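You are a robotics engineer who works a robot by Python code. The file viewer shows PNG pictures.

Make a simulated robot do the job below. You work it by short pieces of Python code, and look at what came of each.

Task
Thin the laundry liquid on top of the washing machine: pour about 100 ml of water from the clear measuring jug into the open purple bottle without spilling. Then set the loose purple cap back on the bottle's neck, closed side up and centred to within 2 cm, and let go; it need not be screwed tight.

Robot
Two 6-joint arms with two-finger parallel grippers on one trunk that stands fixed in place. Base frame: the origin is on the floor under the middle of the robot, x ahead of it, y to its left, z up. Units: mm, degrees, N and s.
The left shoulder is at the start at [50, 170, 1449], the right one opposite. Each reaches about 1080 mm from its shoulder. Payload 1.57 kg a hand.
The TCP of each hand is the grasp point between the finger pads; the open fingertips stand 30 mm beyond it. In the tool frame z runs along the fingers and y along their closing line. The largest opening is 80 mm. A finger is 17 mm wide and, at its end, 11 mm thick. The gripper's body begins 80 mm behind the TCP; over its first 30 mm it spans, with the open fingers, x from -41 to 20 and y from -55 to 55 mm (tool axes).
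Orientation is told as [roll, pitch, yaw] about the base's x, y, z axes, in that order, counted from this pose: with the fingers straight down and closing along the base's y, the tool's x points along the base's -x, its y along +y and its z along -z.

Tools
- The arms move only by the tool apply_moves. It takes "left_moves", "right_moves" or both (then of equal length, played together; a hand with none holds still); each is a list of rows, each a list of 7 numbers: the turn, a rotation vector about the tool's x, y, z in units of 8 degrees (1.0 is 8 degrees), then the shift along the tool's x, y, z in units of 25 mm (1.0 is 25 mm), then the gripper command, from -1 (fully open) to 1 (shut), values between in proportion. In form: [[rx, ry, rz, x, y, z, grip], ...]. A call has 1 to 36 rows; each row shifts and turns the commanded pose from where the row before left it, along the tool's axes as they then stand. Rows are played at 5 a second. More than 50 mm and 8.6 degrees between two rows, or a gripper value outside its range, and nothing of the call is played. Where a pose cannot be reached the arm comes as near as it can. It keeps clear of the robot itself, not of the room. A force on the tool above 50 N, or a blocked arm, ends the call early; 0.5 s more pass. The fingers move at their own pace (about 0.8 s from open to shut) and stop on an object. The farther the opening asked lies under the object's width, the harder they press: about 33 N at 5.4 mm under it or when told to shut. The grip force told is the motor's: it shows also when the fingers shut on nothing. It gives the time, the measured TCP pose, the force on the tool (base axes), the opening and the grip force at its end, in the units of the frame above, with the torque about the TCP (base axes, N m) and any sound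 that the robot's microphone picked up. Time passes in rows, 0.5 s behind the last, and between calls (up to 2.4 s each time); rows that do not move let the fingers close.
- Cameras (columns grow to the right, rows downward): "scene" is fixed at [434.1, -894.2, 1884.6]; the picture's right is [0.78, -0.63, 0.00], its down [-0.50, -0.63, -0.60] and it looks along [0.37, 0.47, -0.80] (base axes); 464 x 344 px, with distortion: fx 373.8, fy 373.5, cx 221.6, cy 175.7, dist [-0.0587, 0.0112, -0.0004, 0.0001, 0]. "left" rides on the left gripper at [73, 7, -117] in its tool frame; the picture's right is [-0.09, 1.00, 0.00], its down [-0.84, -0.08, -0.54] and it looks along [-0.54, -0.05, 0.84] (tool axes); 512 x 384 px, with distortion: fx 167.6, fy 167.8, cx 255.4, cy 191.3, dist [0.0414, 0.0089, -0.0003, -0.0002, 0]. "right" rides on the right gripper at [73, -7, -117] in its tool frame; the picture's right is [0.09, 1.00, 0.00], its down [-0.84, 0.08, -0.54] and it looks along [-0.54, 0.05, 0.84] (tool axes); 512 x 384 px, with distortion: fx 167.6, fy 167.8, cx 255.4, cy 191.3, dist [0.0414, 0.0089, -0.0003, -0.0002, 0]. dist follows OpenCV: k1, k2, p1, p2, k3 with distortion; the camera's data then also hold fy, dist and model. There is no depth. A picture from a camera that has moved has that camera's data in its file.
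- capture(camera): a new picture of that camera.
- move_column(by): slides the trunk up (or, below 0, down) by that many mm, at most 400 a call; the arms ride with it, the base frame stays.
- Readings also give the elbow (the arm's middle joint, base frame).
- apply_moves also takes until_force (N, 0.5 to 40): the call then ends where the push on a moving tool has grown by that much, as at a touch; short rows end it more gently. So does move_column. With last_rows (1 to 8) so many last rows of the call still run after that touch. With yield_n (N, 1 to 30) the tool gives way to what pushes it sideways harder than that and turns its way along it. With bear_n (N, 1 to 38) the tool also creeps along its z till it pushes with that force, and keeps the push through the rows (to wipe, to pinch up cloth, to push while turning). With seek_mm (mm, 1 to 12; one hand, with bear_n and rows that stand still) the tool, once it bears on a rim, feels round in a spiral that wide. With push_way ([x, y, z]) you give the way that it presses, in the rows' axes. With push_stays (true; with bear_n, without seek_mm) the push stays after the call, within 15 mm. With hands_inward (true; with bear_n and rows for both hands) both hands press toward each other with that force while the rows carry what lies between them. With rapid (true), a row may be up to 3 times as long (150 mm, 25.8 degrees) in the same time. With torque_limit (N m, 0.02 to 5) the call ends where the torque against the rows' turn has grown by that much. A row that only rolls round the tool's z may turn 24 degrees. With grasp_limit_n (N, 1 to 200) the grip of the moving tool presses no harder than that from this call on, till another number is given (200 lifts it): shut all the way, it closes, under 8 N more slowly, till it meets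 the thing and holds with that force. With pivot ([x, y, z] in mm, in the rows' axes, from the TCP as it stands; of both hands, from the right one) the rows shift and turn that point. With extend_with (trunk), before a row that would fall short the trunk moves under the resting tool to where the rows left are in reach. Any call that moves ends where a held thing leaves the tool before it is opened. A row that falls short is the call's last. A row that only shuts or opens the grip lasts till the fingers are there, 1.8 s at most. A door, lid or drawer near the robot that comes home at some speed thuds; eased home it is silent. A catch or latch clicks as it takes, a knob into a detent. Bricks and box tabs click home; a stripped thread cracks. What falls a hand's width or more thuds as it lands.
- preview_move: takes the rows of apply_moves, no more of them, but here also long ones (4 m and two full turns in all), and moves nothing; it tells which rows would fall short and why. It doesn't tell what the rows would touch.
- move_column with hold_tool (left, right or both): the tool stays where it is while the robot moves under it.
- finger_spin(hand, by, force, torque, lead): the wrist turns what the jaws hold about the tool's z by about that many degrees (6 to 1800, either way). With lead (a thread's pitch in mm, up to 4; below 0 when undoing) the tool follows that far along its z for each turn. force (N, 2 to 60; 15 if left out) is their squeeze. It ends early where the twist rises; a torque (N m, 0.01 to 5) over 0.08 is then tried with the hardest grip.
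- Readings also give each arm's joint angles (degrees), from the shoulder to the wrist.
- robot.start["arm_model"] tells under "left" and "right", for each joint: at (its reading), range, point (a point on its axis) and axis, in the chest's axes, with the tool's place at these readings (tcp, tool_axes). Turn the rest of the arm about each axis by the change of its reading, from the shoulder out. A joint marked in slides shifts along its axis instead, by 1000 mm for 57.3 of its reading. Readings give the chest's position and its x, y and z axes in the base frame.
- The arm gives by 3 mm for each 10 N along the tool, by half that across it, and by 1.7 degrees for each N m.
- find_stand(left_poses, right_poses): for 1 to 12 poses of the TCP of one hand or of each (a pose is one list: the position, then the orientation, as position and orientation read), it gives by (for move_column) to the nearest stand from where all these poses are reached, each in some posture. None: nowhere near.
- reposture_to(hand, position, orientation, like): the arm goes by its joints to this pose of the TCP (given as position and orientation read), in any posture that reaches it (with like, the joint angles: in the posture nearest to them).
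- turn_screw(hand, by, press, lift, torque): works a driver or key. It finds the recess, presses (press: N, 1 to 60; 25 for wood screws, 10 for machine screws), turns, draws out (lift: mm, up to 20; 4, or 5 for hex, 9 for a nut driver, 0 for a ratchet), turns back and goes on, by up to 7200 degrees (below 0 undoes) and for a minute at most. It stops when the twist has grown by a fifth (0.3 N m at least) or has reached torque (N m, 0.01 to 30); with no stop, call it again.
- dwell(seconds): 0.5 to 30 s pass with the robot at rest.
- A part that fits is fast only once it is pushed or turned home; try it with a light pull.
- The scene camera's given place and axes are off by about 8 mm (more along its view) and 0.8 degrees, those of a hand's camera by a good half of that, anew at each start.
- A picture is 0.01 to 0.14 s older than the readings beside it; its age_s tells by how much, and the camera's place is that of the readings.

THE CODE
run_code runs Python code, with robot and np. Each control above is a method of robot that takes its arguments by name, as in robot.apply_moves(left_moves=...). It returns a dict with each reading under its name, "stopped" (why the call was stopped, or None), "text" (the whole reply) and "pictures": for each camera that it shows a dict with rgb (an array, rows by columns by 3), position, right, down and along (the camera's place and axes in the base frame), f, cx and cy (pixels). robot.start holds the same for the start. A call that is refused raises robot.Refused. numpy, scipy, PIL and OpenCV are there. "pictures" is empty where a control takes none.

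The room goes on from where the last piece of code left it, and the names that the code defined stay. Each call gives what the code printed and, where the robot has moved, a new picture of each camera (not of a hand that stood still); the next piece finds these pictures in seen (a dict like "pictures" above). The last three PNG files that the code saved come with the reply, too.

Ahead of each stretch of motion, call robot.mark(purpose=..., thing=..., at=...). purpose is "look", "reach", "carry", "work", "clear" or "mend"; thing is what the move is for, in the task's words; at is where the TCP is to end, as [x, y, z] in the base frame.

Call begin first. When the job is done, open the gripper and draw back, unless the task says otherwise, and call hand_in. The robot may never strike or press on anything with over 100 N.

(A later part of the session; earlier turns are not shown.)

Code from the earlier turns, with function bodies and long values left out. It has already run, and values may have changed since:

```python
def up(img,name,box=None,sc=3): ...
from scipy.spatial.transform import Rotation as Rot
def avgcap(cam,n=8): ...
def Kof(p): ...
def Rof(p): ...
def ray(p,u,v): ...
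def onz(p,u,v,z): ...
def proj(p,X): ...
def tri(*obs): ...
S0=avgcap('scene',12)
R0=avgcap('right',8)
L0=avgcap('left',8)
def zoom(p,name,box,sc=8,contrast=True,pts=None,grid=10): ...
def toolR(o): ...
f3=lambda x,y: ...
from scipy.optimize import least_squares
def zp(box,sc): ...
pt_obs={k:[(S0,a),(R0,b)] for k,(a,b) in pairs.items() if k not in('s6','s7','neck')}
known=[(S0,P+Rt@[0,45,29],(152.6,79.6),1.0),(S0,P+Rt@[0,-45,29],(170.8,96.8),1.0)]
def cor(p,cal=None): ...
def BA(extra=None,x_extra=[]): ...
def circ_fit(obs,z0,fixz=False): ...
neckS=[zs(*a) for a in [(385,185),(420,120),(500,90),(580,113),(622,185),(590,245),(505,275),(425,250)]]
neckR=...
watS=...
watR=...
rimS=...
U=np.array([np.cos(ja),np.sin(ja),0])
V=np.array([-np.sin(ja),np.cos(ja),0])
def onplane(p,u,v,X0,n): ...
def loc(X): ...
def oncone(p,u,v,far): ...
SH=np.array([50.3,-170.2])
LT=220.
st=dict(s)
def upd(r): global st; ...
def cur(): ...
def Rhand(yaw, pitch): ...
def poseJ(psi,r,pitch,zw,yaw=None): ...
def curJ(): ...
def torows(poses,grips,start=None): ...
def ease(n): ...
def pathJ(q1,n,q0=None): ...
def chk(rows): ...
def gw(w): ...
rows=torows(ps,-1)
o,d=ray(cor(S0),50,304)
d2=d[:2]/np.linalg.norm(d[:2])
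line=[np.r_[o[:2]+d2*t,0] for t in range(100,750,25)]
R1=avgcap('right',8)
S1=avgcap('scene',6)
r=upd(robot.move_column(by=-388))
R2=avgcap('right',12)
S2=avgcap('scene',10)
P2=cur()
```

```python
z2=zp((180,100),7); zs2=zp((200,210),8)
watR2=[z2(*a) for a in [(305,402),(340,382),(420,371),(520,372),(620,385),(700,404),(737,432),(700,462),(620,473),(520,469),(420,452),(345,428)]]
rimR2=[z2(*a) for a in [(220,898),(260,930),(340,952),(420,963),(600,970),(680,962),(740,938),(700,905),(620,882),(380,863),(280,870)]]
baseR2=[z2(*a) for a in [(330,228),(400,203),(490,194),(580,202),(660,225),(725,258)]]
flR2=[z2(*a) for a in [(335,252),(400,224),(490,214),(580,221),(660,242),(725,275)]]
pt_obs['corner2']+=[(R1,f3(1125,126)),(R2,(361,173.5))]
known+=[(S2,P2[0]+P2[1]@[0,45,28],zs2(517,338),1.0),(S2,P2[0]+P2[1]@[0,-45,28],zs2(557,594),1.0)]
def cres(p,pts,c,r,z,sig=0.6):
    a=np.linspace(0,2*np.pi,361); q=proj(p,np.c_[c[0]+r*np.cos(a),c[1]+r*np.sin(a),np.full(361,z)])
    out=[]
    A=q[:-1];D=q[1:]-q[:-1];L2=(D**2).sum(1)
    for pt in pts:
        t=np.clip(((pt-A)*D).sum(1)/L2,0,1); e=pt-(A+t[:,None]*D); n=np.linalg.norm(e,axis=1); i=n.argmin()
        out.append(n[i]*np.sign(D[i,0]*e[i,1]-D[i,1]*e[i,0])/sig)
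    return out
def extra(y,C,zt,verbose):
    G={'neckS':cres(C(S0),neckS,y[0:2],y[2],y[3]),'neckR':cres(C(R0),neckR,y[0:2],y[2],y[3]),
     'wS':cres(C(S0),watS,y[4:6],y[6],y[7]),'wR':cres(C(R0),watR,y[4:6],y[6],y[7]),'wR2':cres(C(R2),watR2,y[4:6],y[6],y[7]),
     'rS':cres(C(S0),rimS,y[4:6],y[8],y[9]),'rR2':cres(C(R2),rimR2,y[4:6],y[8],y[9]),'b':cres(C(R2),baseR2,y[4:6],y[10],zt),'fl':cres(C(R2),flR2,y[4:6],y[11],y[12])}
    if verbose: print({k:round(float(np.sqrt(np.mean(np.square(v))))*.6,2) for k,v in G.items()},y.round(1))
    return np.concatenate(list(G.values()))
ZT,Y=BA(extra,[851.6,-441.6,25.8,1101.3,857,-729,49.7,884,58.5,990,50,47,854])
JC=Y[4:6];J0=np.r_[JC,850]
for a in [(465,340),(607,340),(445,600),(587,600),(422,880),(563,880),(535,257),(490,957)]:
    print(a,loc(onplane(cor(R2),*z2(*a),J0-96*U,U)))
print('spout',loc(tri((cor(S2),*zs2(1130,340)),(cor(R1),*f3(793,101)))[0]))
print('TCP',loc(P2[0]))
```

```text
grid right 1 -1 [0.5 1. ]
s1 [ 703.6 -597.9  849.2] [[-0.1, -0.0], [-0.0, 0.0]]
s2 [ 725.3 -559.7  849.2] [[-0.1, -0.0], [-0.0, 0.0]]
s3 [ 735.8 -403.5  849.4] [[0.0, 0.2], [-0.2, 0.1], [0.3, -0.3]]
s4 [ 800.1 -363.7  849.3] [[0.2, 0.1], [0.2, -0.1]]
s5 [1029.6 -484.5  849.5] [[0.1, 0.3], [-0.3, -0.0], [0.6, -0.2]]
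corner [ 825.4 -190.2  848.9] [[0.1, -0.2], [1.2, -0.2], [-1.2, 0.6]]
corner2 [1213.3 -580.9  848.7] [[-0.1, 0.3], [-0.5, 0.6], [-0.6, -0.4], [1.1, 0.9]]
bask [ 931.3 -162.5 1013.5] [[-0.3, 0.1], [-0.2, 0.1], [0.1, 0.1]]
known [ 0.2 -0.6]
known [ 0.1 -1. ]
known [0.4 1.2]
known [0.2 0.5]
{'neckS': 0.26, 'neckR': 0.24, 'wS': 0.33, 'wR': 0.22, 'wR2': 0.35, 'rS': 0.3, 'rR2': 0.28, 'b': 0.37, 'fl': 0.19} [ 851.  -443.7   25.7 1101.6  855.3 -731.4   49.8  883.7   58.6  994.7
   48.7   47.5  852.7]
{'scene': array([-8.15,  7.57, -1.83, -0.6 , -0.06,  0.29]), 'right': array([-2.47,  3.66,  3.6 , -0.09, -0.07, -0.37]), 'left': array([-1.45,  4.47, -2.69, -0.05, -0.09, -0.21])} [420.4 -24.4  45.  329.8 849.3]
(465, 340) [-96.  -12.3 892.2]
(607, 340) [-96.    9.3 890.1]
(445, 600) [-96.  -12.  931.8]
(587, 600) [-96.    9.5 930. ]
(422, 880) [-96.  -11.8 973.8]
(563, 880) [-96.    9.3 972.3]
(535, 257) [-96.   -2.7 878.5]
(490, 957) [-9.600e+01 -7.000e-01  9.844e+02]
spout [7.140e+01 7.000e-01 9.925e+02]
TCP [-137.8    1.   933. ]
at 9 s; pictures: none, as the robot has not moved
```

```python
JYAW=-33.8
P,R=cur(); G=J0-85*U-1.2*V; G[2]=P[2]
def line(P1,yaw,pitch,n):
    q0=curJ(); R1=Rhand(yaw,pitch); W=np.array(P1)-LT*R1[:,2]; d=W[:2]-SH
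    return pathJ([np.degrees(np.arctan2(d[1],d[0])),np.linalg.norm(d),pitch,q0[3],yaw],n)
ps=line(G,JYAW,curJ()[2],7)
rows=torows(ps,[gw(w) for w in (70,60,50,44,40,40,40)])+[[0,0,0,0,0,0,1]]*2
chk(rows)
robot.mark(purpose='reach',thing='clear measuring jug',at=G.round().tolist())
r=upd(robot.apply_moves(right_moves=rows)); print(curJ(),loc(cur()[0]))
R3=avgcap('right',10);R3['cam']='right';S3=avgcap('scene',10);S3['cam']='scene';P3=cur();Q3=curJ();CH3=st['chest position'][2]
zoom(R3,'a.png',(180,100,350,270),7,grid=10)
zoom(S3,'b.png',(200,210,350,320),8,grid=10)
```

```text
max step 0.14897959183673717 11.241735829520389 every row is in reach
t 11.7 stop None P [783.9, -681.7, 932.7] O [-0.1, -55.0, -33.9] F [-0.2, 0.0, 0.4] T [0.03, 0.07, 0.03] w 21.6 33.2 J [35.1, 0.0, 7.9, 10.1, 1.5, -35.1, -2.0] chest 1060.9
[ -35.10400674  714.12812803   34.99994551 1058.8866238   -33.98191523] [-8.700e+01  5.000e-01  9.327e+02]
at 12 s; pictures: scene, right, a.png, b.png
```

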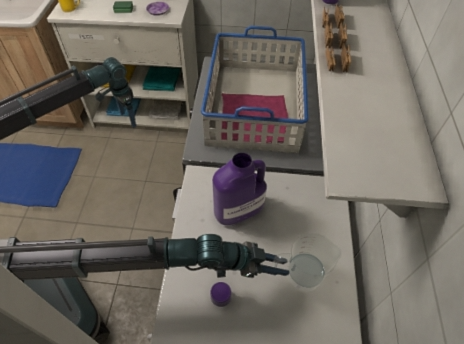

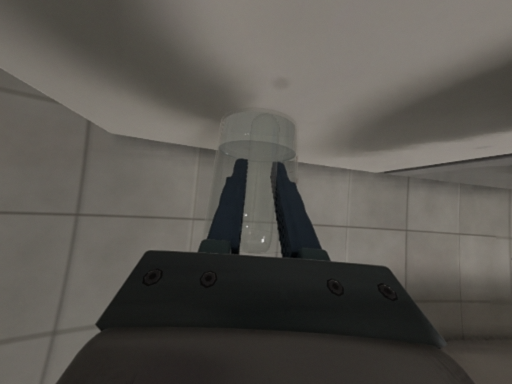

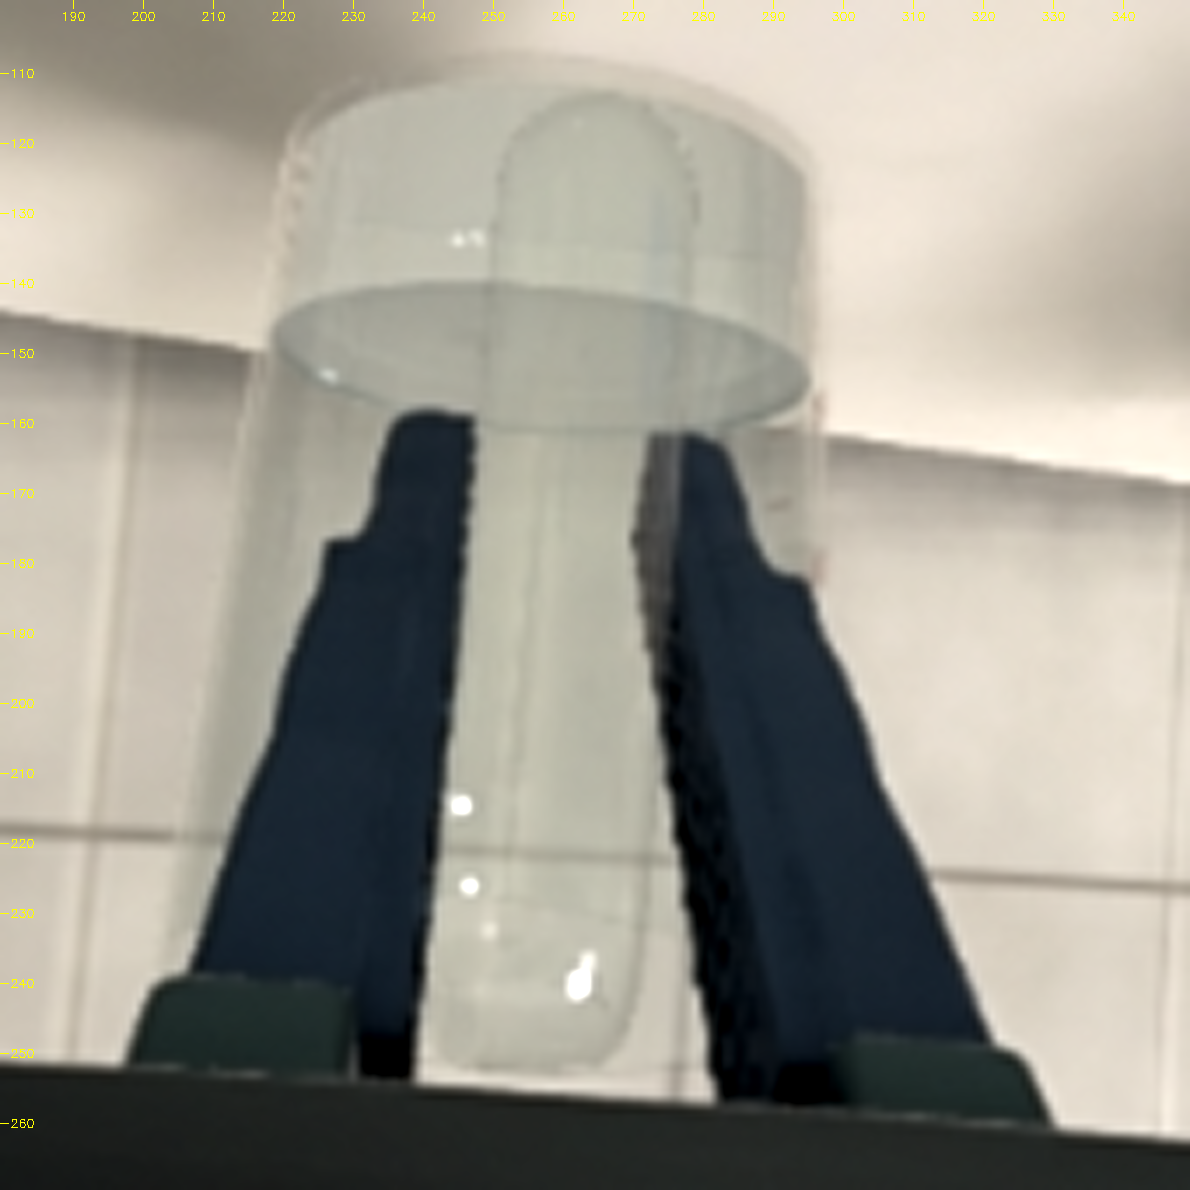

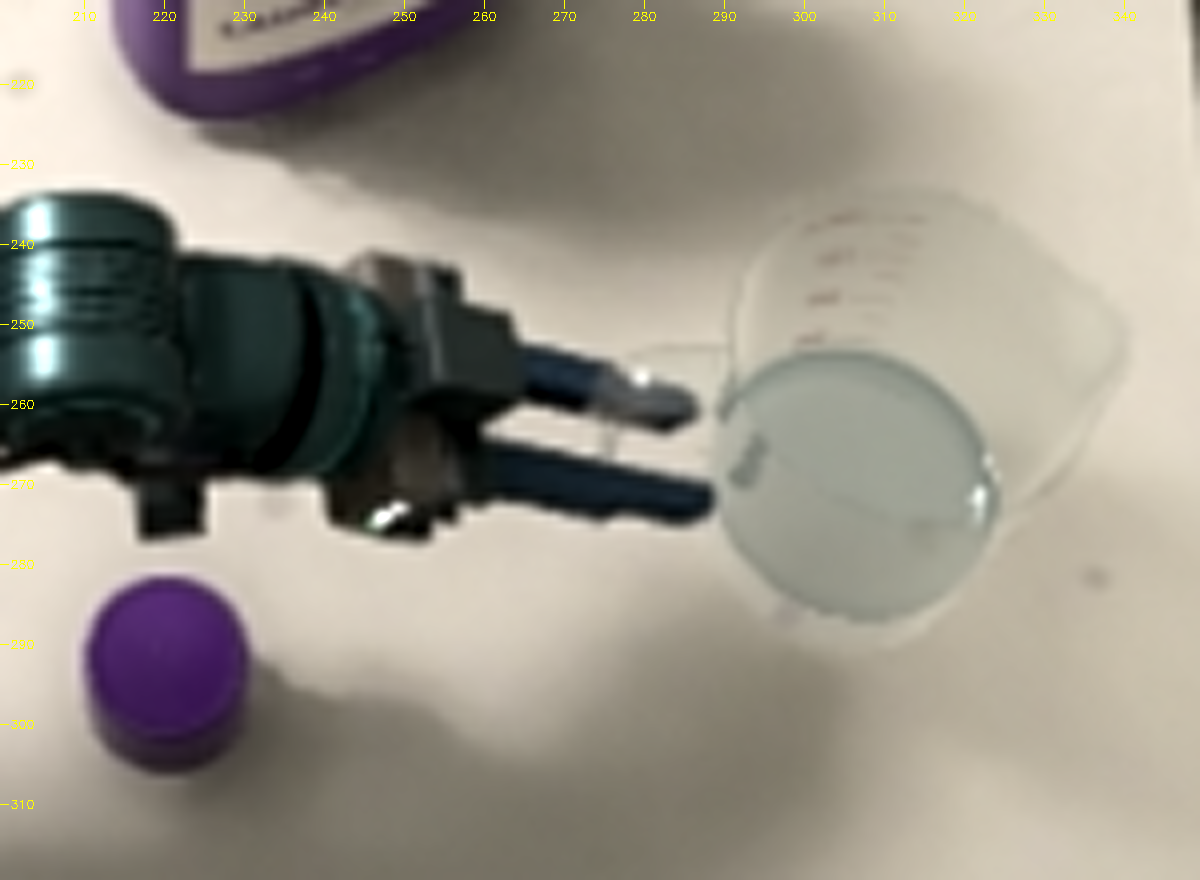

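```python
robot.mark(purpose='carry',thing='clear measuring jug',at=[784,-682,1013])
r=upd(robot.move_column(by=80)); print(curJ())
R4=avgcap('right',10);R4['cam']='right';S4=avgcap('scene',10);S4['cam']='scene';P4=cur()
zoom(R4,'a.png',(180,100,350,270),7,grid=10)
zoom(S4,'b.png',(220,200,370,310),8,grid=10)
```

```text
t 13.2 stop None P [784.7, -681.4, 1011.5] O [-0.1, -54.8, -33.8] F [-1.0, 0.6, -3.7] T [0.18, 0.26, 0.03] w 22.4 32.9 J [35.1, 0.0, 7.9, 10.1, 1.6, -35.1, -2.1] chest 1140.4
[ -35.07187072  715.0578799    35.19994524 1138.31491641  -33.88171452]
at 13 s; pictures: scene, right, left, a.png, b.png
```

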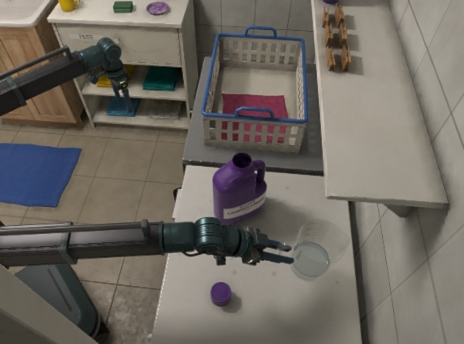

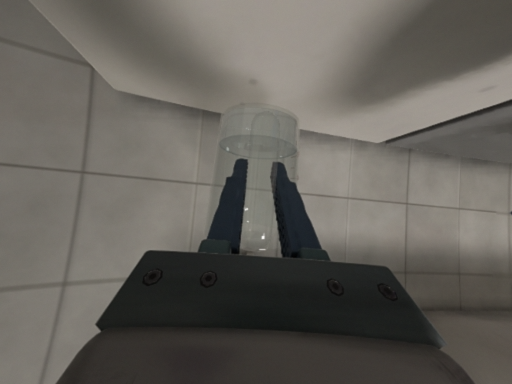

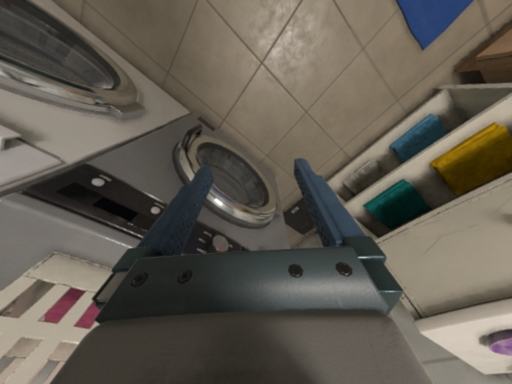

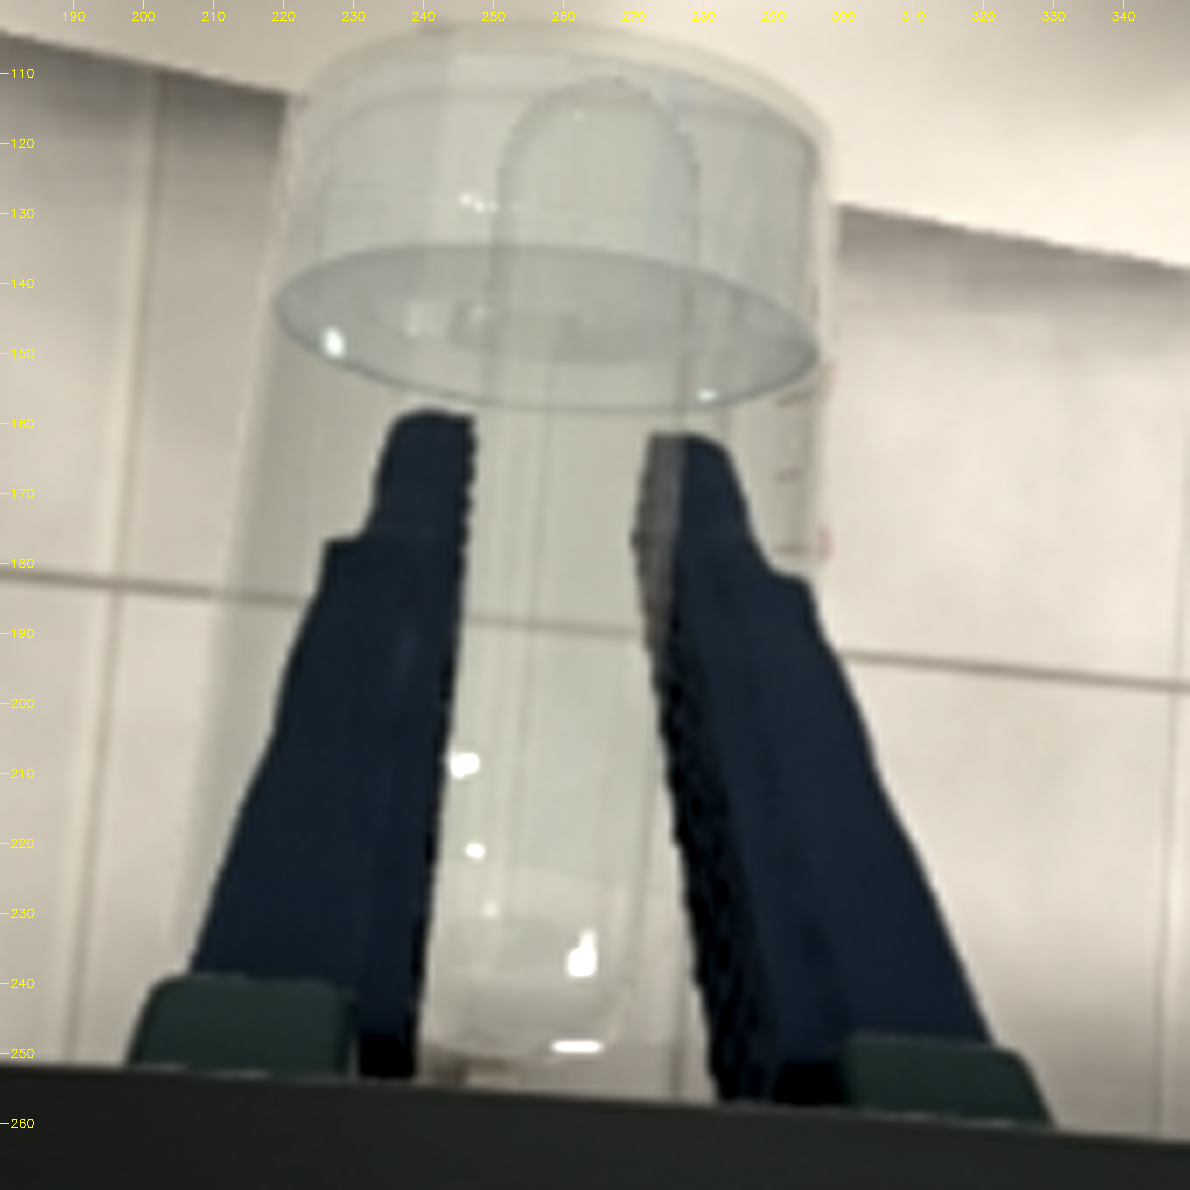

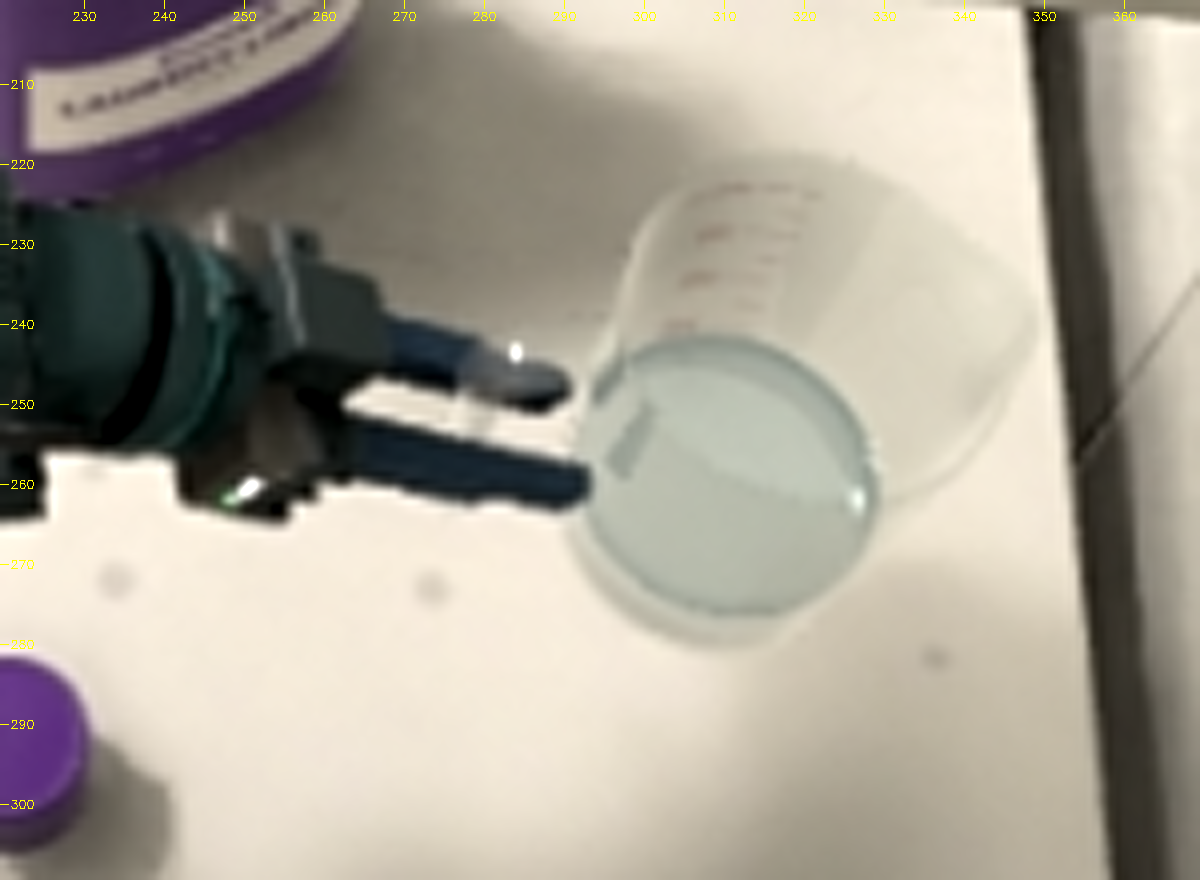

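```python
print([onz(cor(S0),*uv,852).round() for uv in [(216,218),(226,224),(240,221),(255,215),(263,207)]])
q=curJ(); ps=pathJ([-31,540,q[2],q[3],-31],14); rows=torows(ps,1); chk(rows)
robot.mark(purpose='carry',thing='clear measuring jug',at=[667,-541,1335])
r=upd(robot.apply_moves(right_moves=rows)); print(curJ())
R5=avgcap('right',10);R5['cam']='right';S5=avgcap('scene',10);S5['cam']='scene';P5=cur()
zoom(R5,'a.png',(180,100,350,270),7,grid=10)
print(st['trunk travel left (down, up)'])
```

```text
[array([ 773., -427.,  852.]), array([ 784., -463.,  852.]), array([ 825., -482.,  852.]), array([ 876., -496.,  852.]), array([ 916., -490.,  852.])]
max step 0.30665475185193125 19.514622649024975 every row is in reach
t 17.2 stop None P [666.1, -540.5, 1012.7] O [0.5, -55.0, -31.7] F [1.4, -0.4, -4.8] T [0.19, 0.26, 0.01] w 21.8 33.3 J [31.0, 0.0, 2.9, 5.0, -0.2, -34.9, 0.6] chest 1140.5
[ -30.99645754  538.34563039   34.99863773 1138.88201119  -31.29042056]
[-646.0, 324.0]
at 17 s; pictures: scene, right, a.png
```

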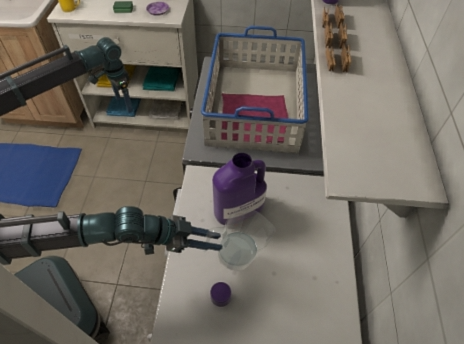

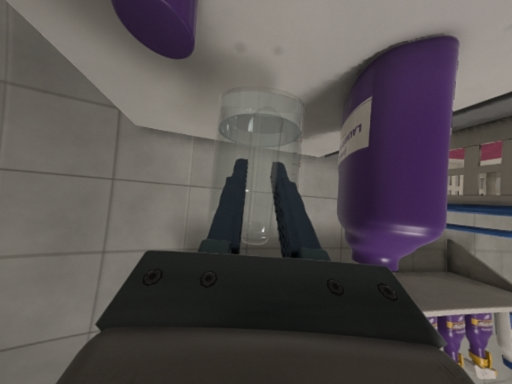

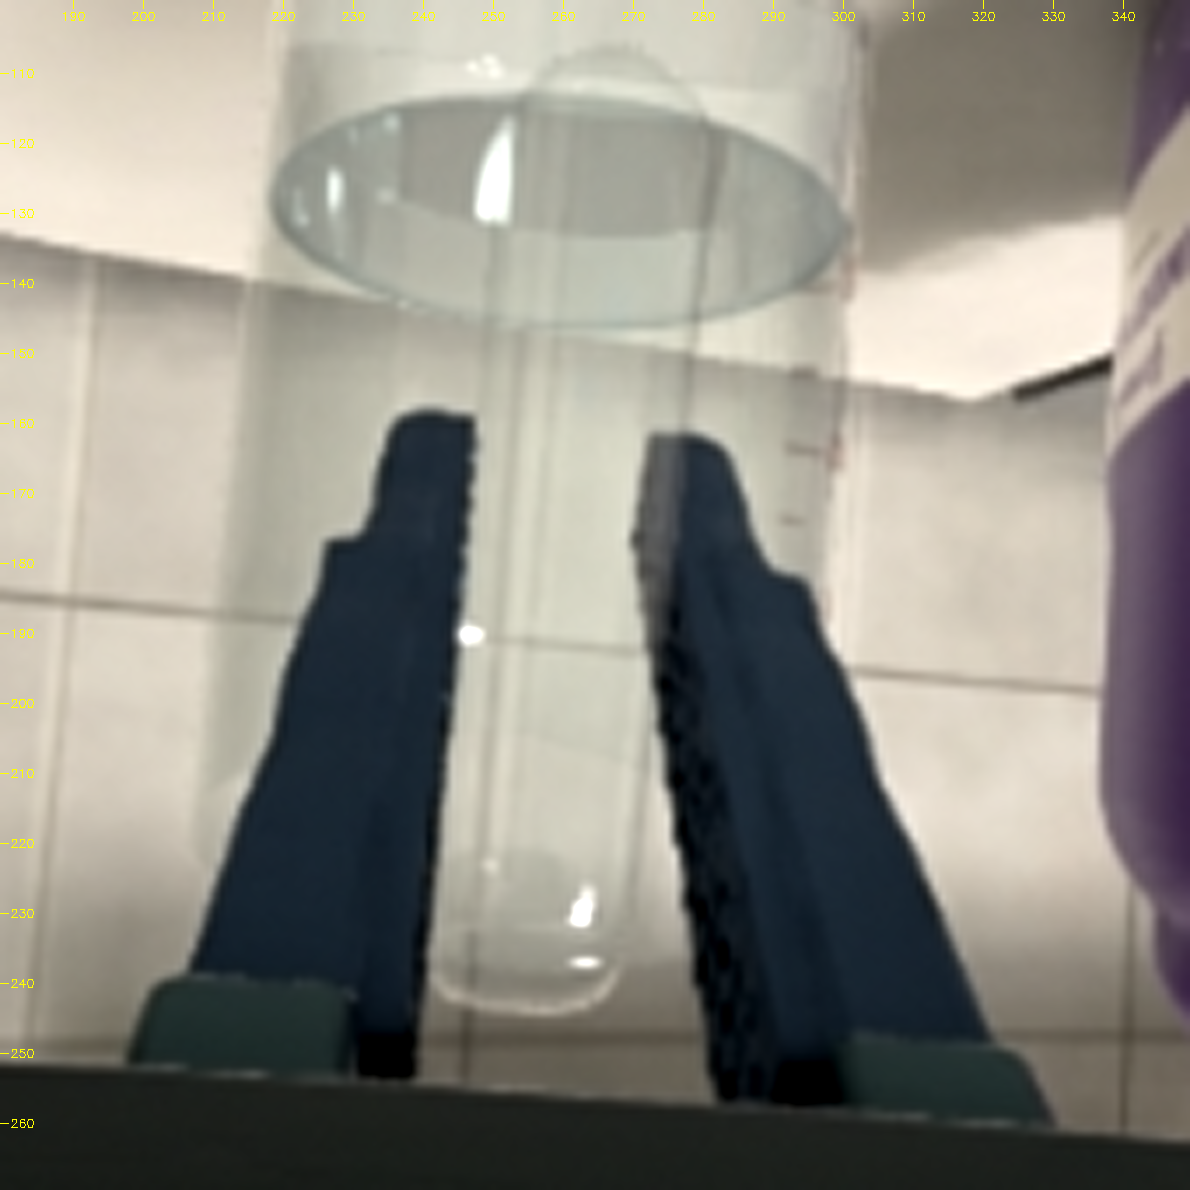

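```python
zoom(R5,'a.png',(190,75,330,260),7,grid=10)
zoom(S5,'b.png',(170,195,290,285),10,grid=10)
```

```text
at 17 s; pictures: a.png, b.png
```

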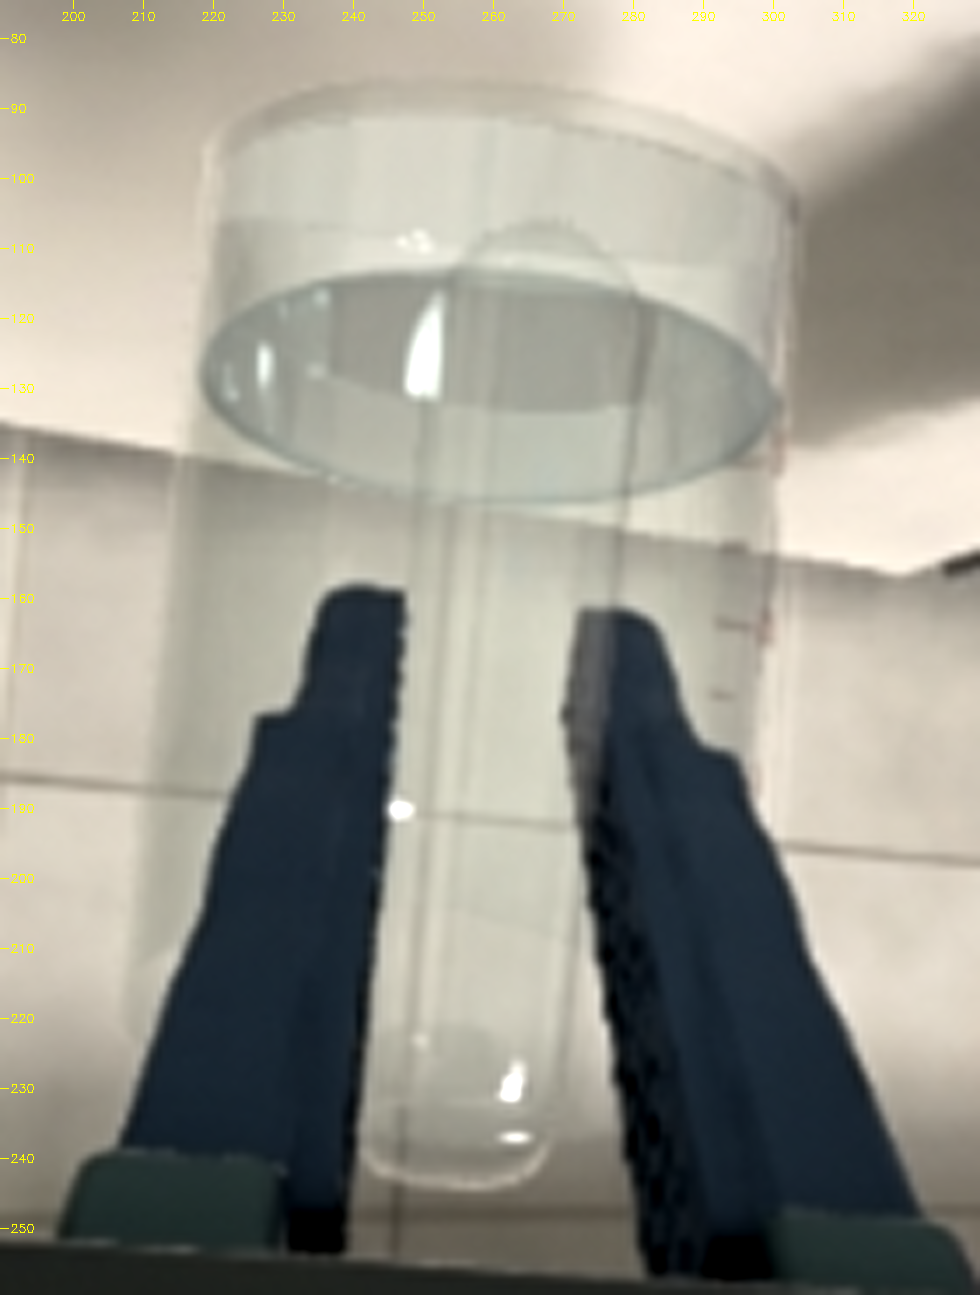

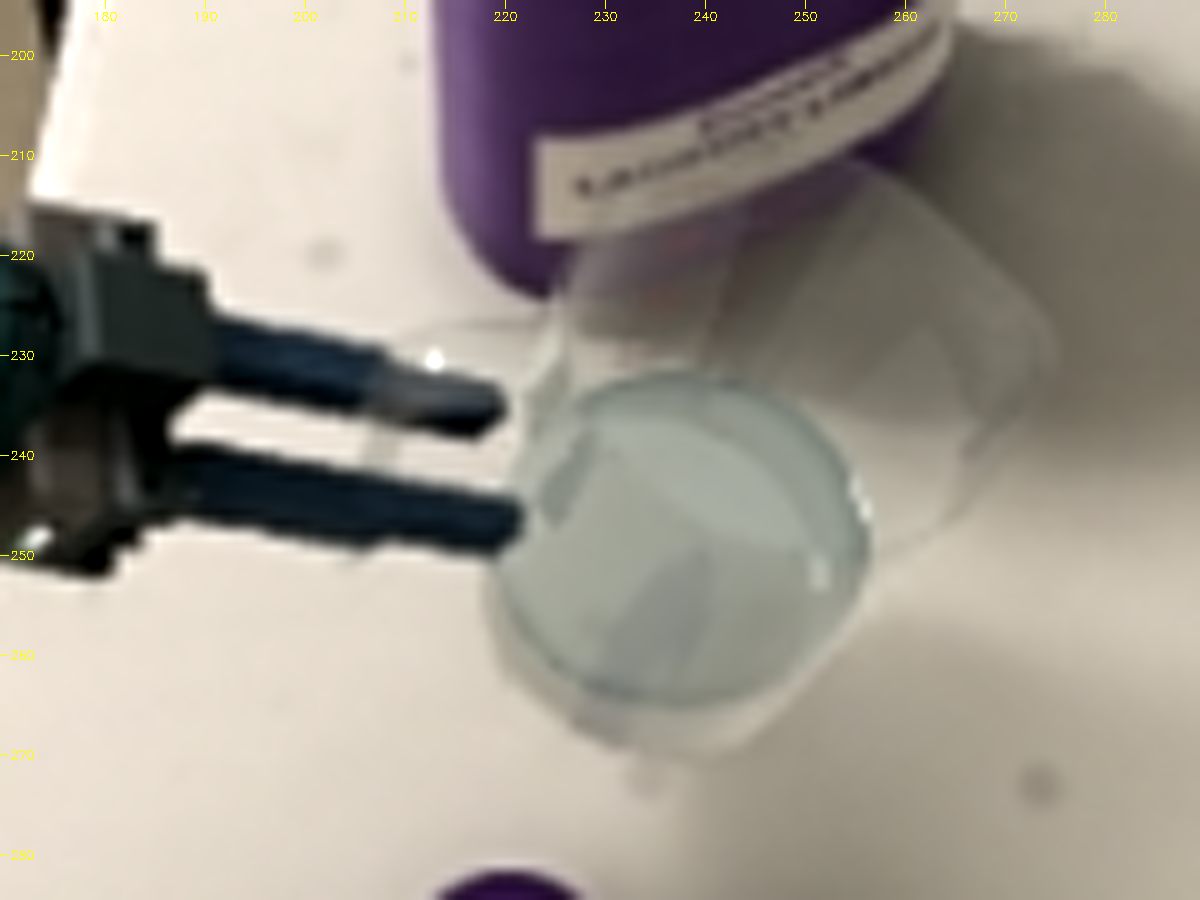

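```python
A_=np.linspace(0,2*np.pi,181)
def ring(r,z): return np.c_[r*np.cos(A_),r*np.sin(A_),np.full(len(A_),z)]
def curve_res(q,pts):
    out=[];A=q[:-1];D=q[1:]-q[:-1];L2=(D**2).sum(1)+1e-12
    for pt in pts:
        t=np.clip(((pt-A)*D).sum(1)/L2,0,1); e=pt-(A+t[:,None]*D); n=np.linalg.norm(e,axis=1); i=n.argmin()
        out.append(n[i]*np.sign(D[i,0]*e[i,1]-D[i,1]*e[i,0]))
    return out
M={'base':ring(48.9,0),'floor':ring(47.5,3.4),'rim':ring(58.6,145.4),'spout':np.array([71.4,0,143.2]),'hend':np.array([-96,-.5,29.2])}
R_TJ0=Rhand(0,35).T   # jug axes in tool frame when gripped
T_TJ0=R_TJ0@np.array([87,0,849.3-932.7])
def jugpose(x,PR):
    P,R=PR; Rj=R_TJ0@Rot.from_rotvec(np.radians(x[3:6])).as_matrix()
    g=np.array([-96,0,89.7]) # grip point in jug frame
    t=T_TJ0+R_TJ0@(g+x[:3])-Rj@g
    return P+R@t,R@Rj
def jugfit(obs,PR,x0=np.zeros(6),sig=(5,2,5,2,30,3)):
    def res(x,v=False):
        t,Rj=jugpose(x,PR); r=[]
        for p,k,pts in obs:
            q=proj(cor(p),t+np.atleast_2d(M[k])@Rj.T)
            e=curve_res(q,np.array(pts)) if len(q)>1 else list(q[0]-pts)
            if v: print(p['cam'],k,np.round(e,1))
            r+=e
        return np.r_[np.array(r)/.5,(x-x0)/sig]
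    x=least_squares(res,x0).x; res(x,True); print('fit',x.round(1)); return x
z5=zp((190,75),7); zs5=zp((170,195),10)
x3=jugfit([(R3,'base',[z2(*a) for a in [(310,110),(400,65),(520,48),(640,62),(740,98),(800,140)]]),(R3,'floor',[z2(*a) for a in [(310,133),(400,95),(520,82),(680,108),(760,143),(800,175)]]),(R3,'hend',z2(604,91)),(S3,'spout',zs2(1130,342)),(S3,'rim',[zs2(*a) for a in [(726,320),(745,255),(800,205),(900,183),(980,202),(1060,478),(1000,515),(920,525),(820,490)]])],P3)
t3,Rj3=jugpose(x3,P3);print(t3)
# scale marks in the jug frame, from R3
def markpos(p,uv,t,Rj):
    o,d=ray(cor(p),*uv); o=Rj.T@(o-t); d=Rj.T@d; s_=np.arange(100,400,.1); X=o+s_[:,None]*d
    e=np.linalg.norm(X[:,:2],axis=1)-(49.6+X[:,2]*9/145); i=np.where(np.diff(np.sign(e)))[0]; return X[i[-1]]
print(markpos(R3,z2(780,505),t3,Rj3))
obs5=[(R5,'base',[z5(*a) for a in [(230,122),(320,88),(460,76),(600,93),(700,128),(780,180)]]),(R5,'floor',[z5(*a) for a in [(235,155),(320,124),(460,114),(600,133),(700,163),(765,198)]]),(R5,'hend',z5(547,220)),
 (R5,'rim',[z5(*a) for a in [(123,1005),(135,972),(165,945),(145,1055),(450,905),(540,920)]]),
 (S5,'spout',zs5(1060,348)),(S5,'rim',[zs5(*a) for a in [(565,275),(860,160),(930,205),(950,520),(890,550),(800,545),(700,505)]]),(S5,'base',[zs5(*a) for a in [(485,600),(510,680),(590,742),(690,765)]])]
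x5=jugfit(obs5,P5)
t5,Rj5=jugpose(x5,P5)
for sx in(-8.5,8.5):
    c=Rj5.T@(P5[0]+P5[1]@[sx,11,30]-t5); print(c.round(1),'gap',np.hypot(*c[:2])-(49.6+c[2]*9/145))
```

```text
right base [-0.3 -0.3  0.5  0.6  0.3  0.1]
right floor [ 0.4 -0.6 -0.3 -0.3 -0.2 -0. ]
right hend [0.2 0. ]
scene spout [-0.3 -0.9]
scene rim [ 0.3  0.5  0.2  0.1  0.3  0.4  0.1 -0.  -0.1]
fit [-2.5  0.4  2.6  1.  -0.  -0.7]
[ 854.41744551 -728.35202276  851.92335901]
[13.02029828 51.09270174 50.66289081]
right base [-0.6 -0.2  0.6  0.5 -0.3 -0.1]
right floor [-0.9 -0.7 -0.1 -0.3 -0.4  0.3]
right hend [-0.2  0.7]
right rim [-0.2 -0.1 -0.5 -1.3 -1.3 -1.1]
scene spout [ 0.3 -0.1]
scene rim [ 1.   0.  -0.2  0.   0.4 -0.4 -0.7]
scene base [-0.3  0.6  0.3  0.8]
fit [ 3.5  2.3  0.2 -0.6 13.6 -1.4]
[-58.4   9.7  81.7] gap 4.489809241338548
[-64.6   9.7  65.9] gap 11.588438202318322
at 17 s; pictures: none, as the robot has not moved
```

```python
r=upd(robot.dwell(seconds=2)); print(r['text'][-600:])
R6=avgcap('right',10);R6['cam']='right';P6=cur()
zoom(R6,'a.png',(190,75,330,260),7,grid=10)
```

```text
t 19.2 stop None P [666.2, -540.5, 1012.7] O [0.5, -55.0, -31.7] F [-0.3, -0.6, -3.8] T [0.17, 0.21, 0.0] w 21.8 32.4 J [31.0, 0.0, 2.9, 5.0, -0.2, -34.9, 0.5] chest 1140.5
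0.0
left_finger_force: 0.0
left_joint angles: [0.0, 0.0, 8.6, 11.0, 0.0, -90.0, 0.0]
left_elbow: [691.0, 168.2, 1141.5]
right_position: [666.2, -540.5, 1012.7]
right_orientation: [0.5, -55.0, -31.7]
right_force: [-0.3, -0.6, -3.8]
right_mean force: [-0.12, 0.12, -4.01]
right_torque: [0.17, 0.21, 0.0]
right_width: 21.8
right_finger_force: 32.4
right_joint angles: [31.0, 0.0, 2.9, 5.0, -0.2, -34.9, 0.5]
right_elbow: [424.3, -395.0, 1139.5]
trunk travel left (down, up): [-646.0, 324.0]
chest position: [2.9, 0.6, 1140.5]
chest axes: [[1.0, 0.0, -0.0017], [0.0, 1.0, 0.0007], [0.0017, -0.0007, 1.0]]
at 19 s; pictures: scene, a.png
```

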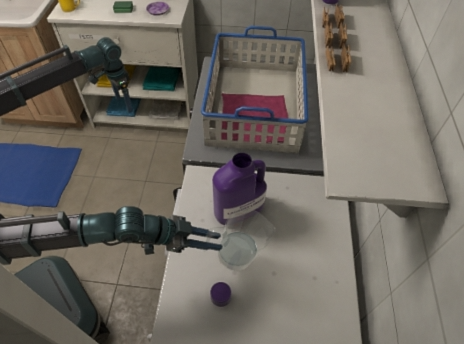

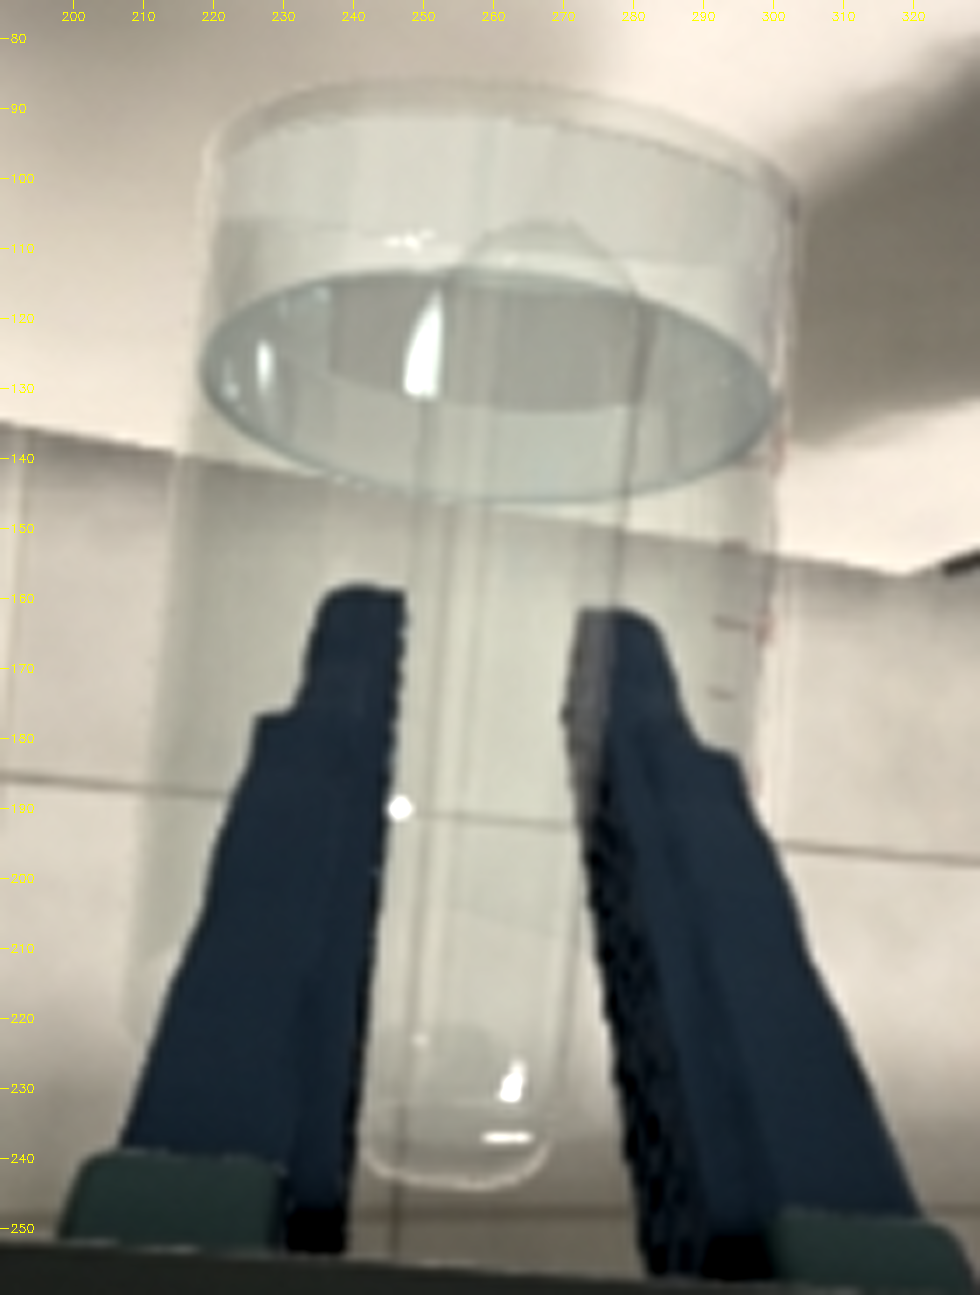

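```python
r=upd(robot.move_column(by=323)); print(curJ(),st['trunk travel left (down, up)'])
R7=avgcap('right',10);R7['cam']='right';S7=avgcap('scene',10);S7['cam']='scene';P7=cur()
def jugpts(x,PR,p):
    t,Rj=jugpose(x,PR); return proj(cor(p),t+np.vstack([M['base'][::5],M['rim'][::5],M['spout'],M['hend']])@Rj.T)
zoom(R7,'a.png',(190,75,330,260),7,grid=10,pts=jugpts(x5,P7,R7))
zoom(S7,'b.png',(180,120,330,230),8,grid=10,pts=jugpts(x5,P7,S7))
```

```text
t 23.3 stop None P [665.8, -541.6, 1337.2] O [0.5, -54.9, -31.6] F [-0.5, 0.0, -3.5] T [0.13, 0.27, 0.01] w 21.7 33.3 J [31.1, 0.0, 2.9, 5.0, -0.1, -35.0, 0.4] chest 1461.8
[ -31.14682964  538.87706444   35.09863432 1463.69633867  -31.19092171] [-969.0, 1.0]
at 23 s; pictures: scene, right, left, a.png, b.png
```

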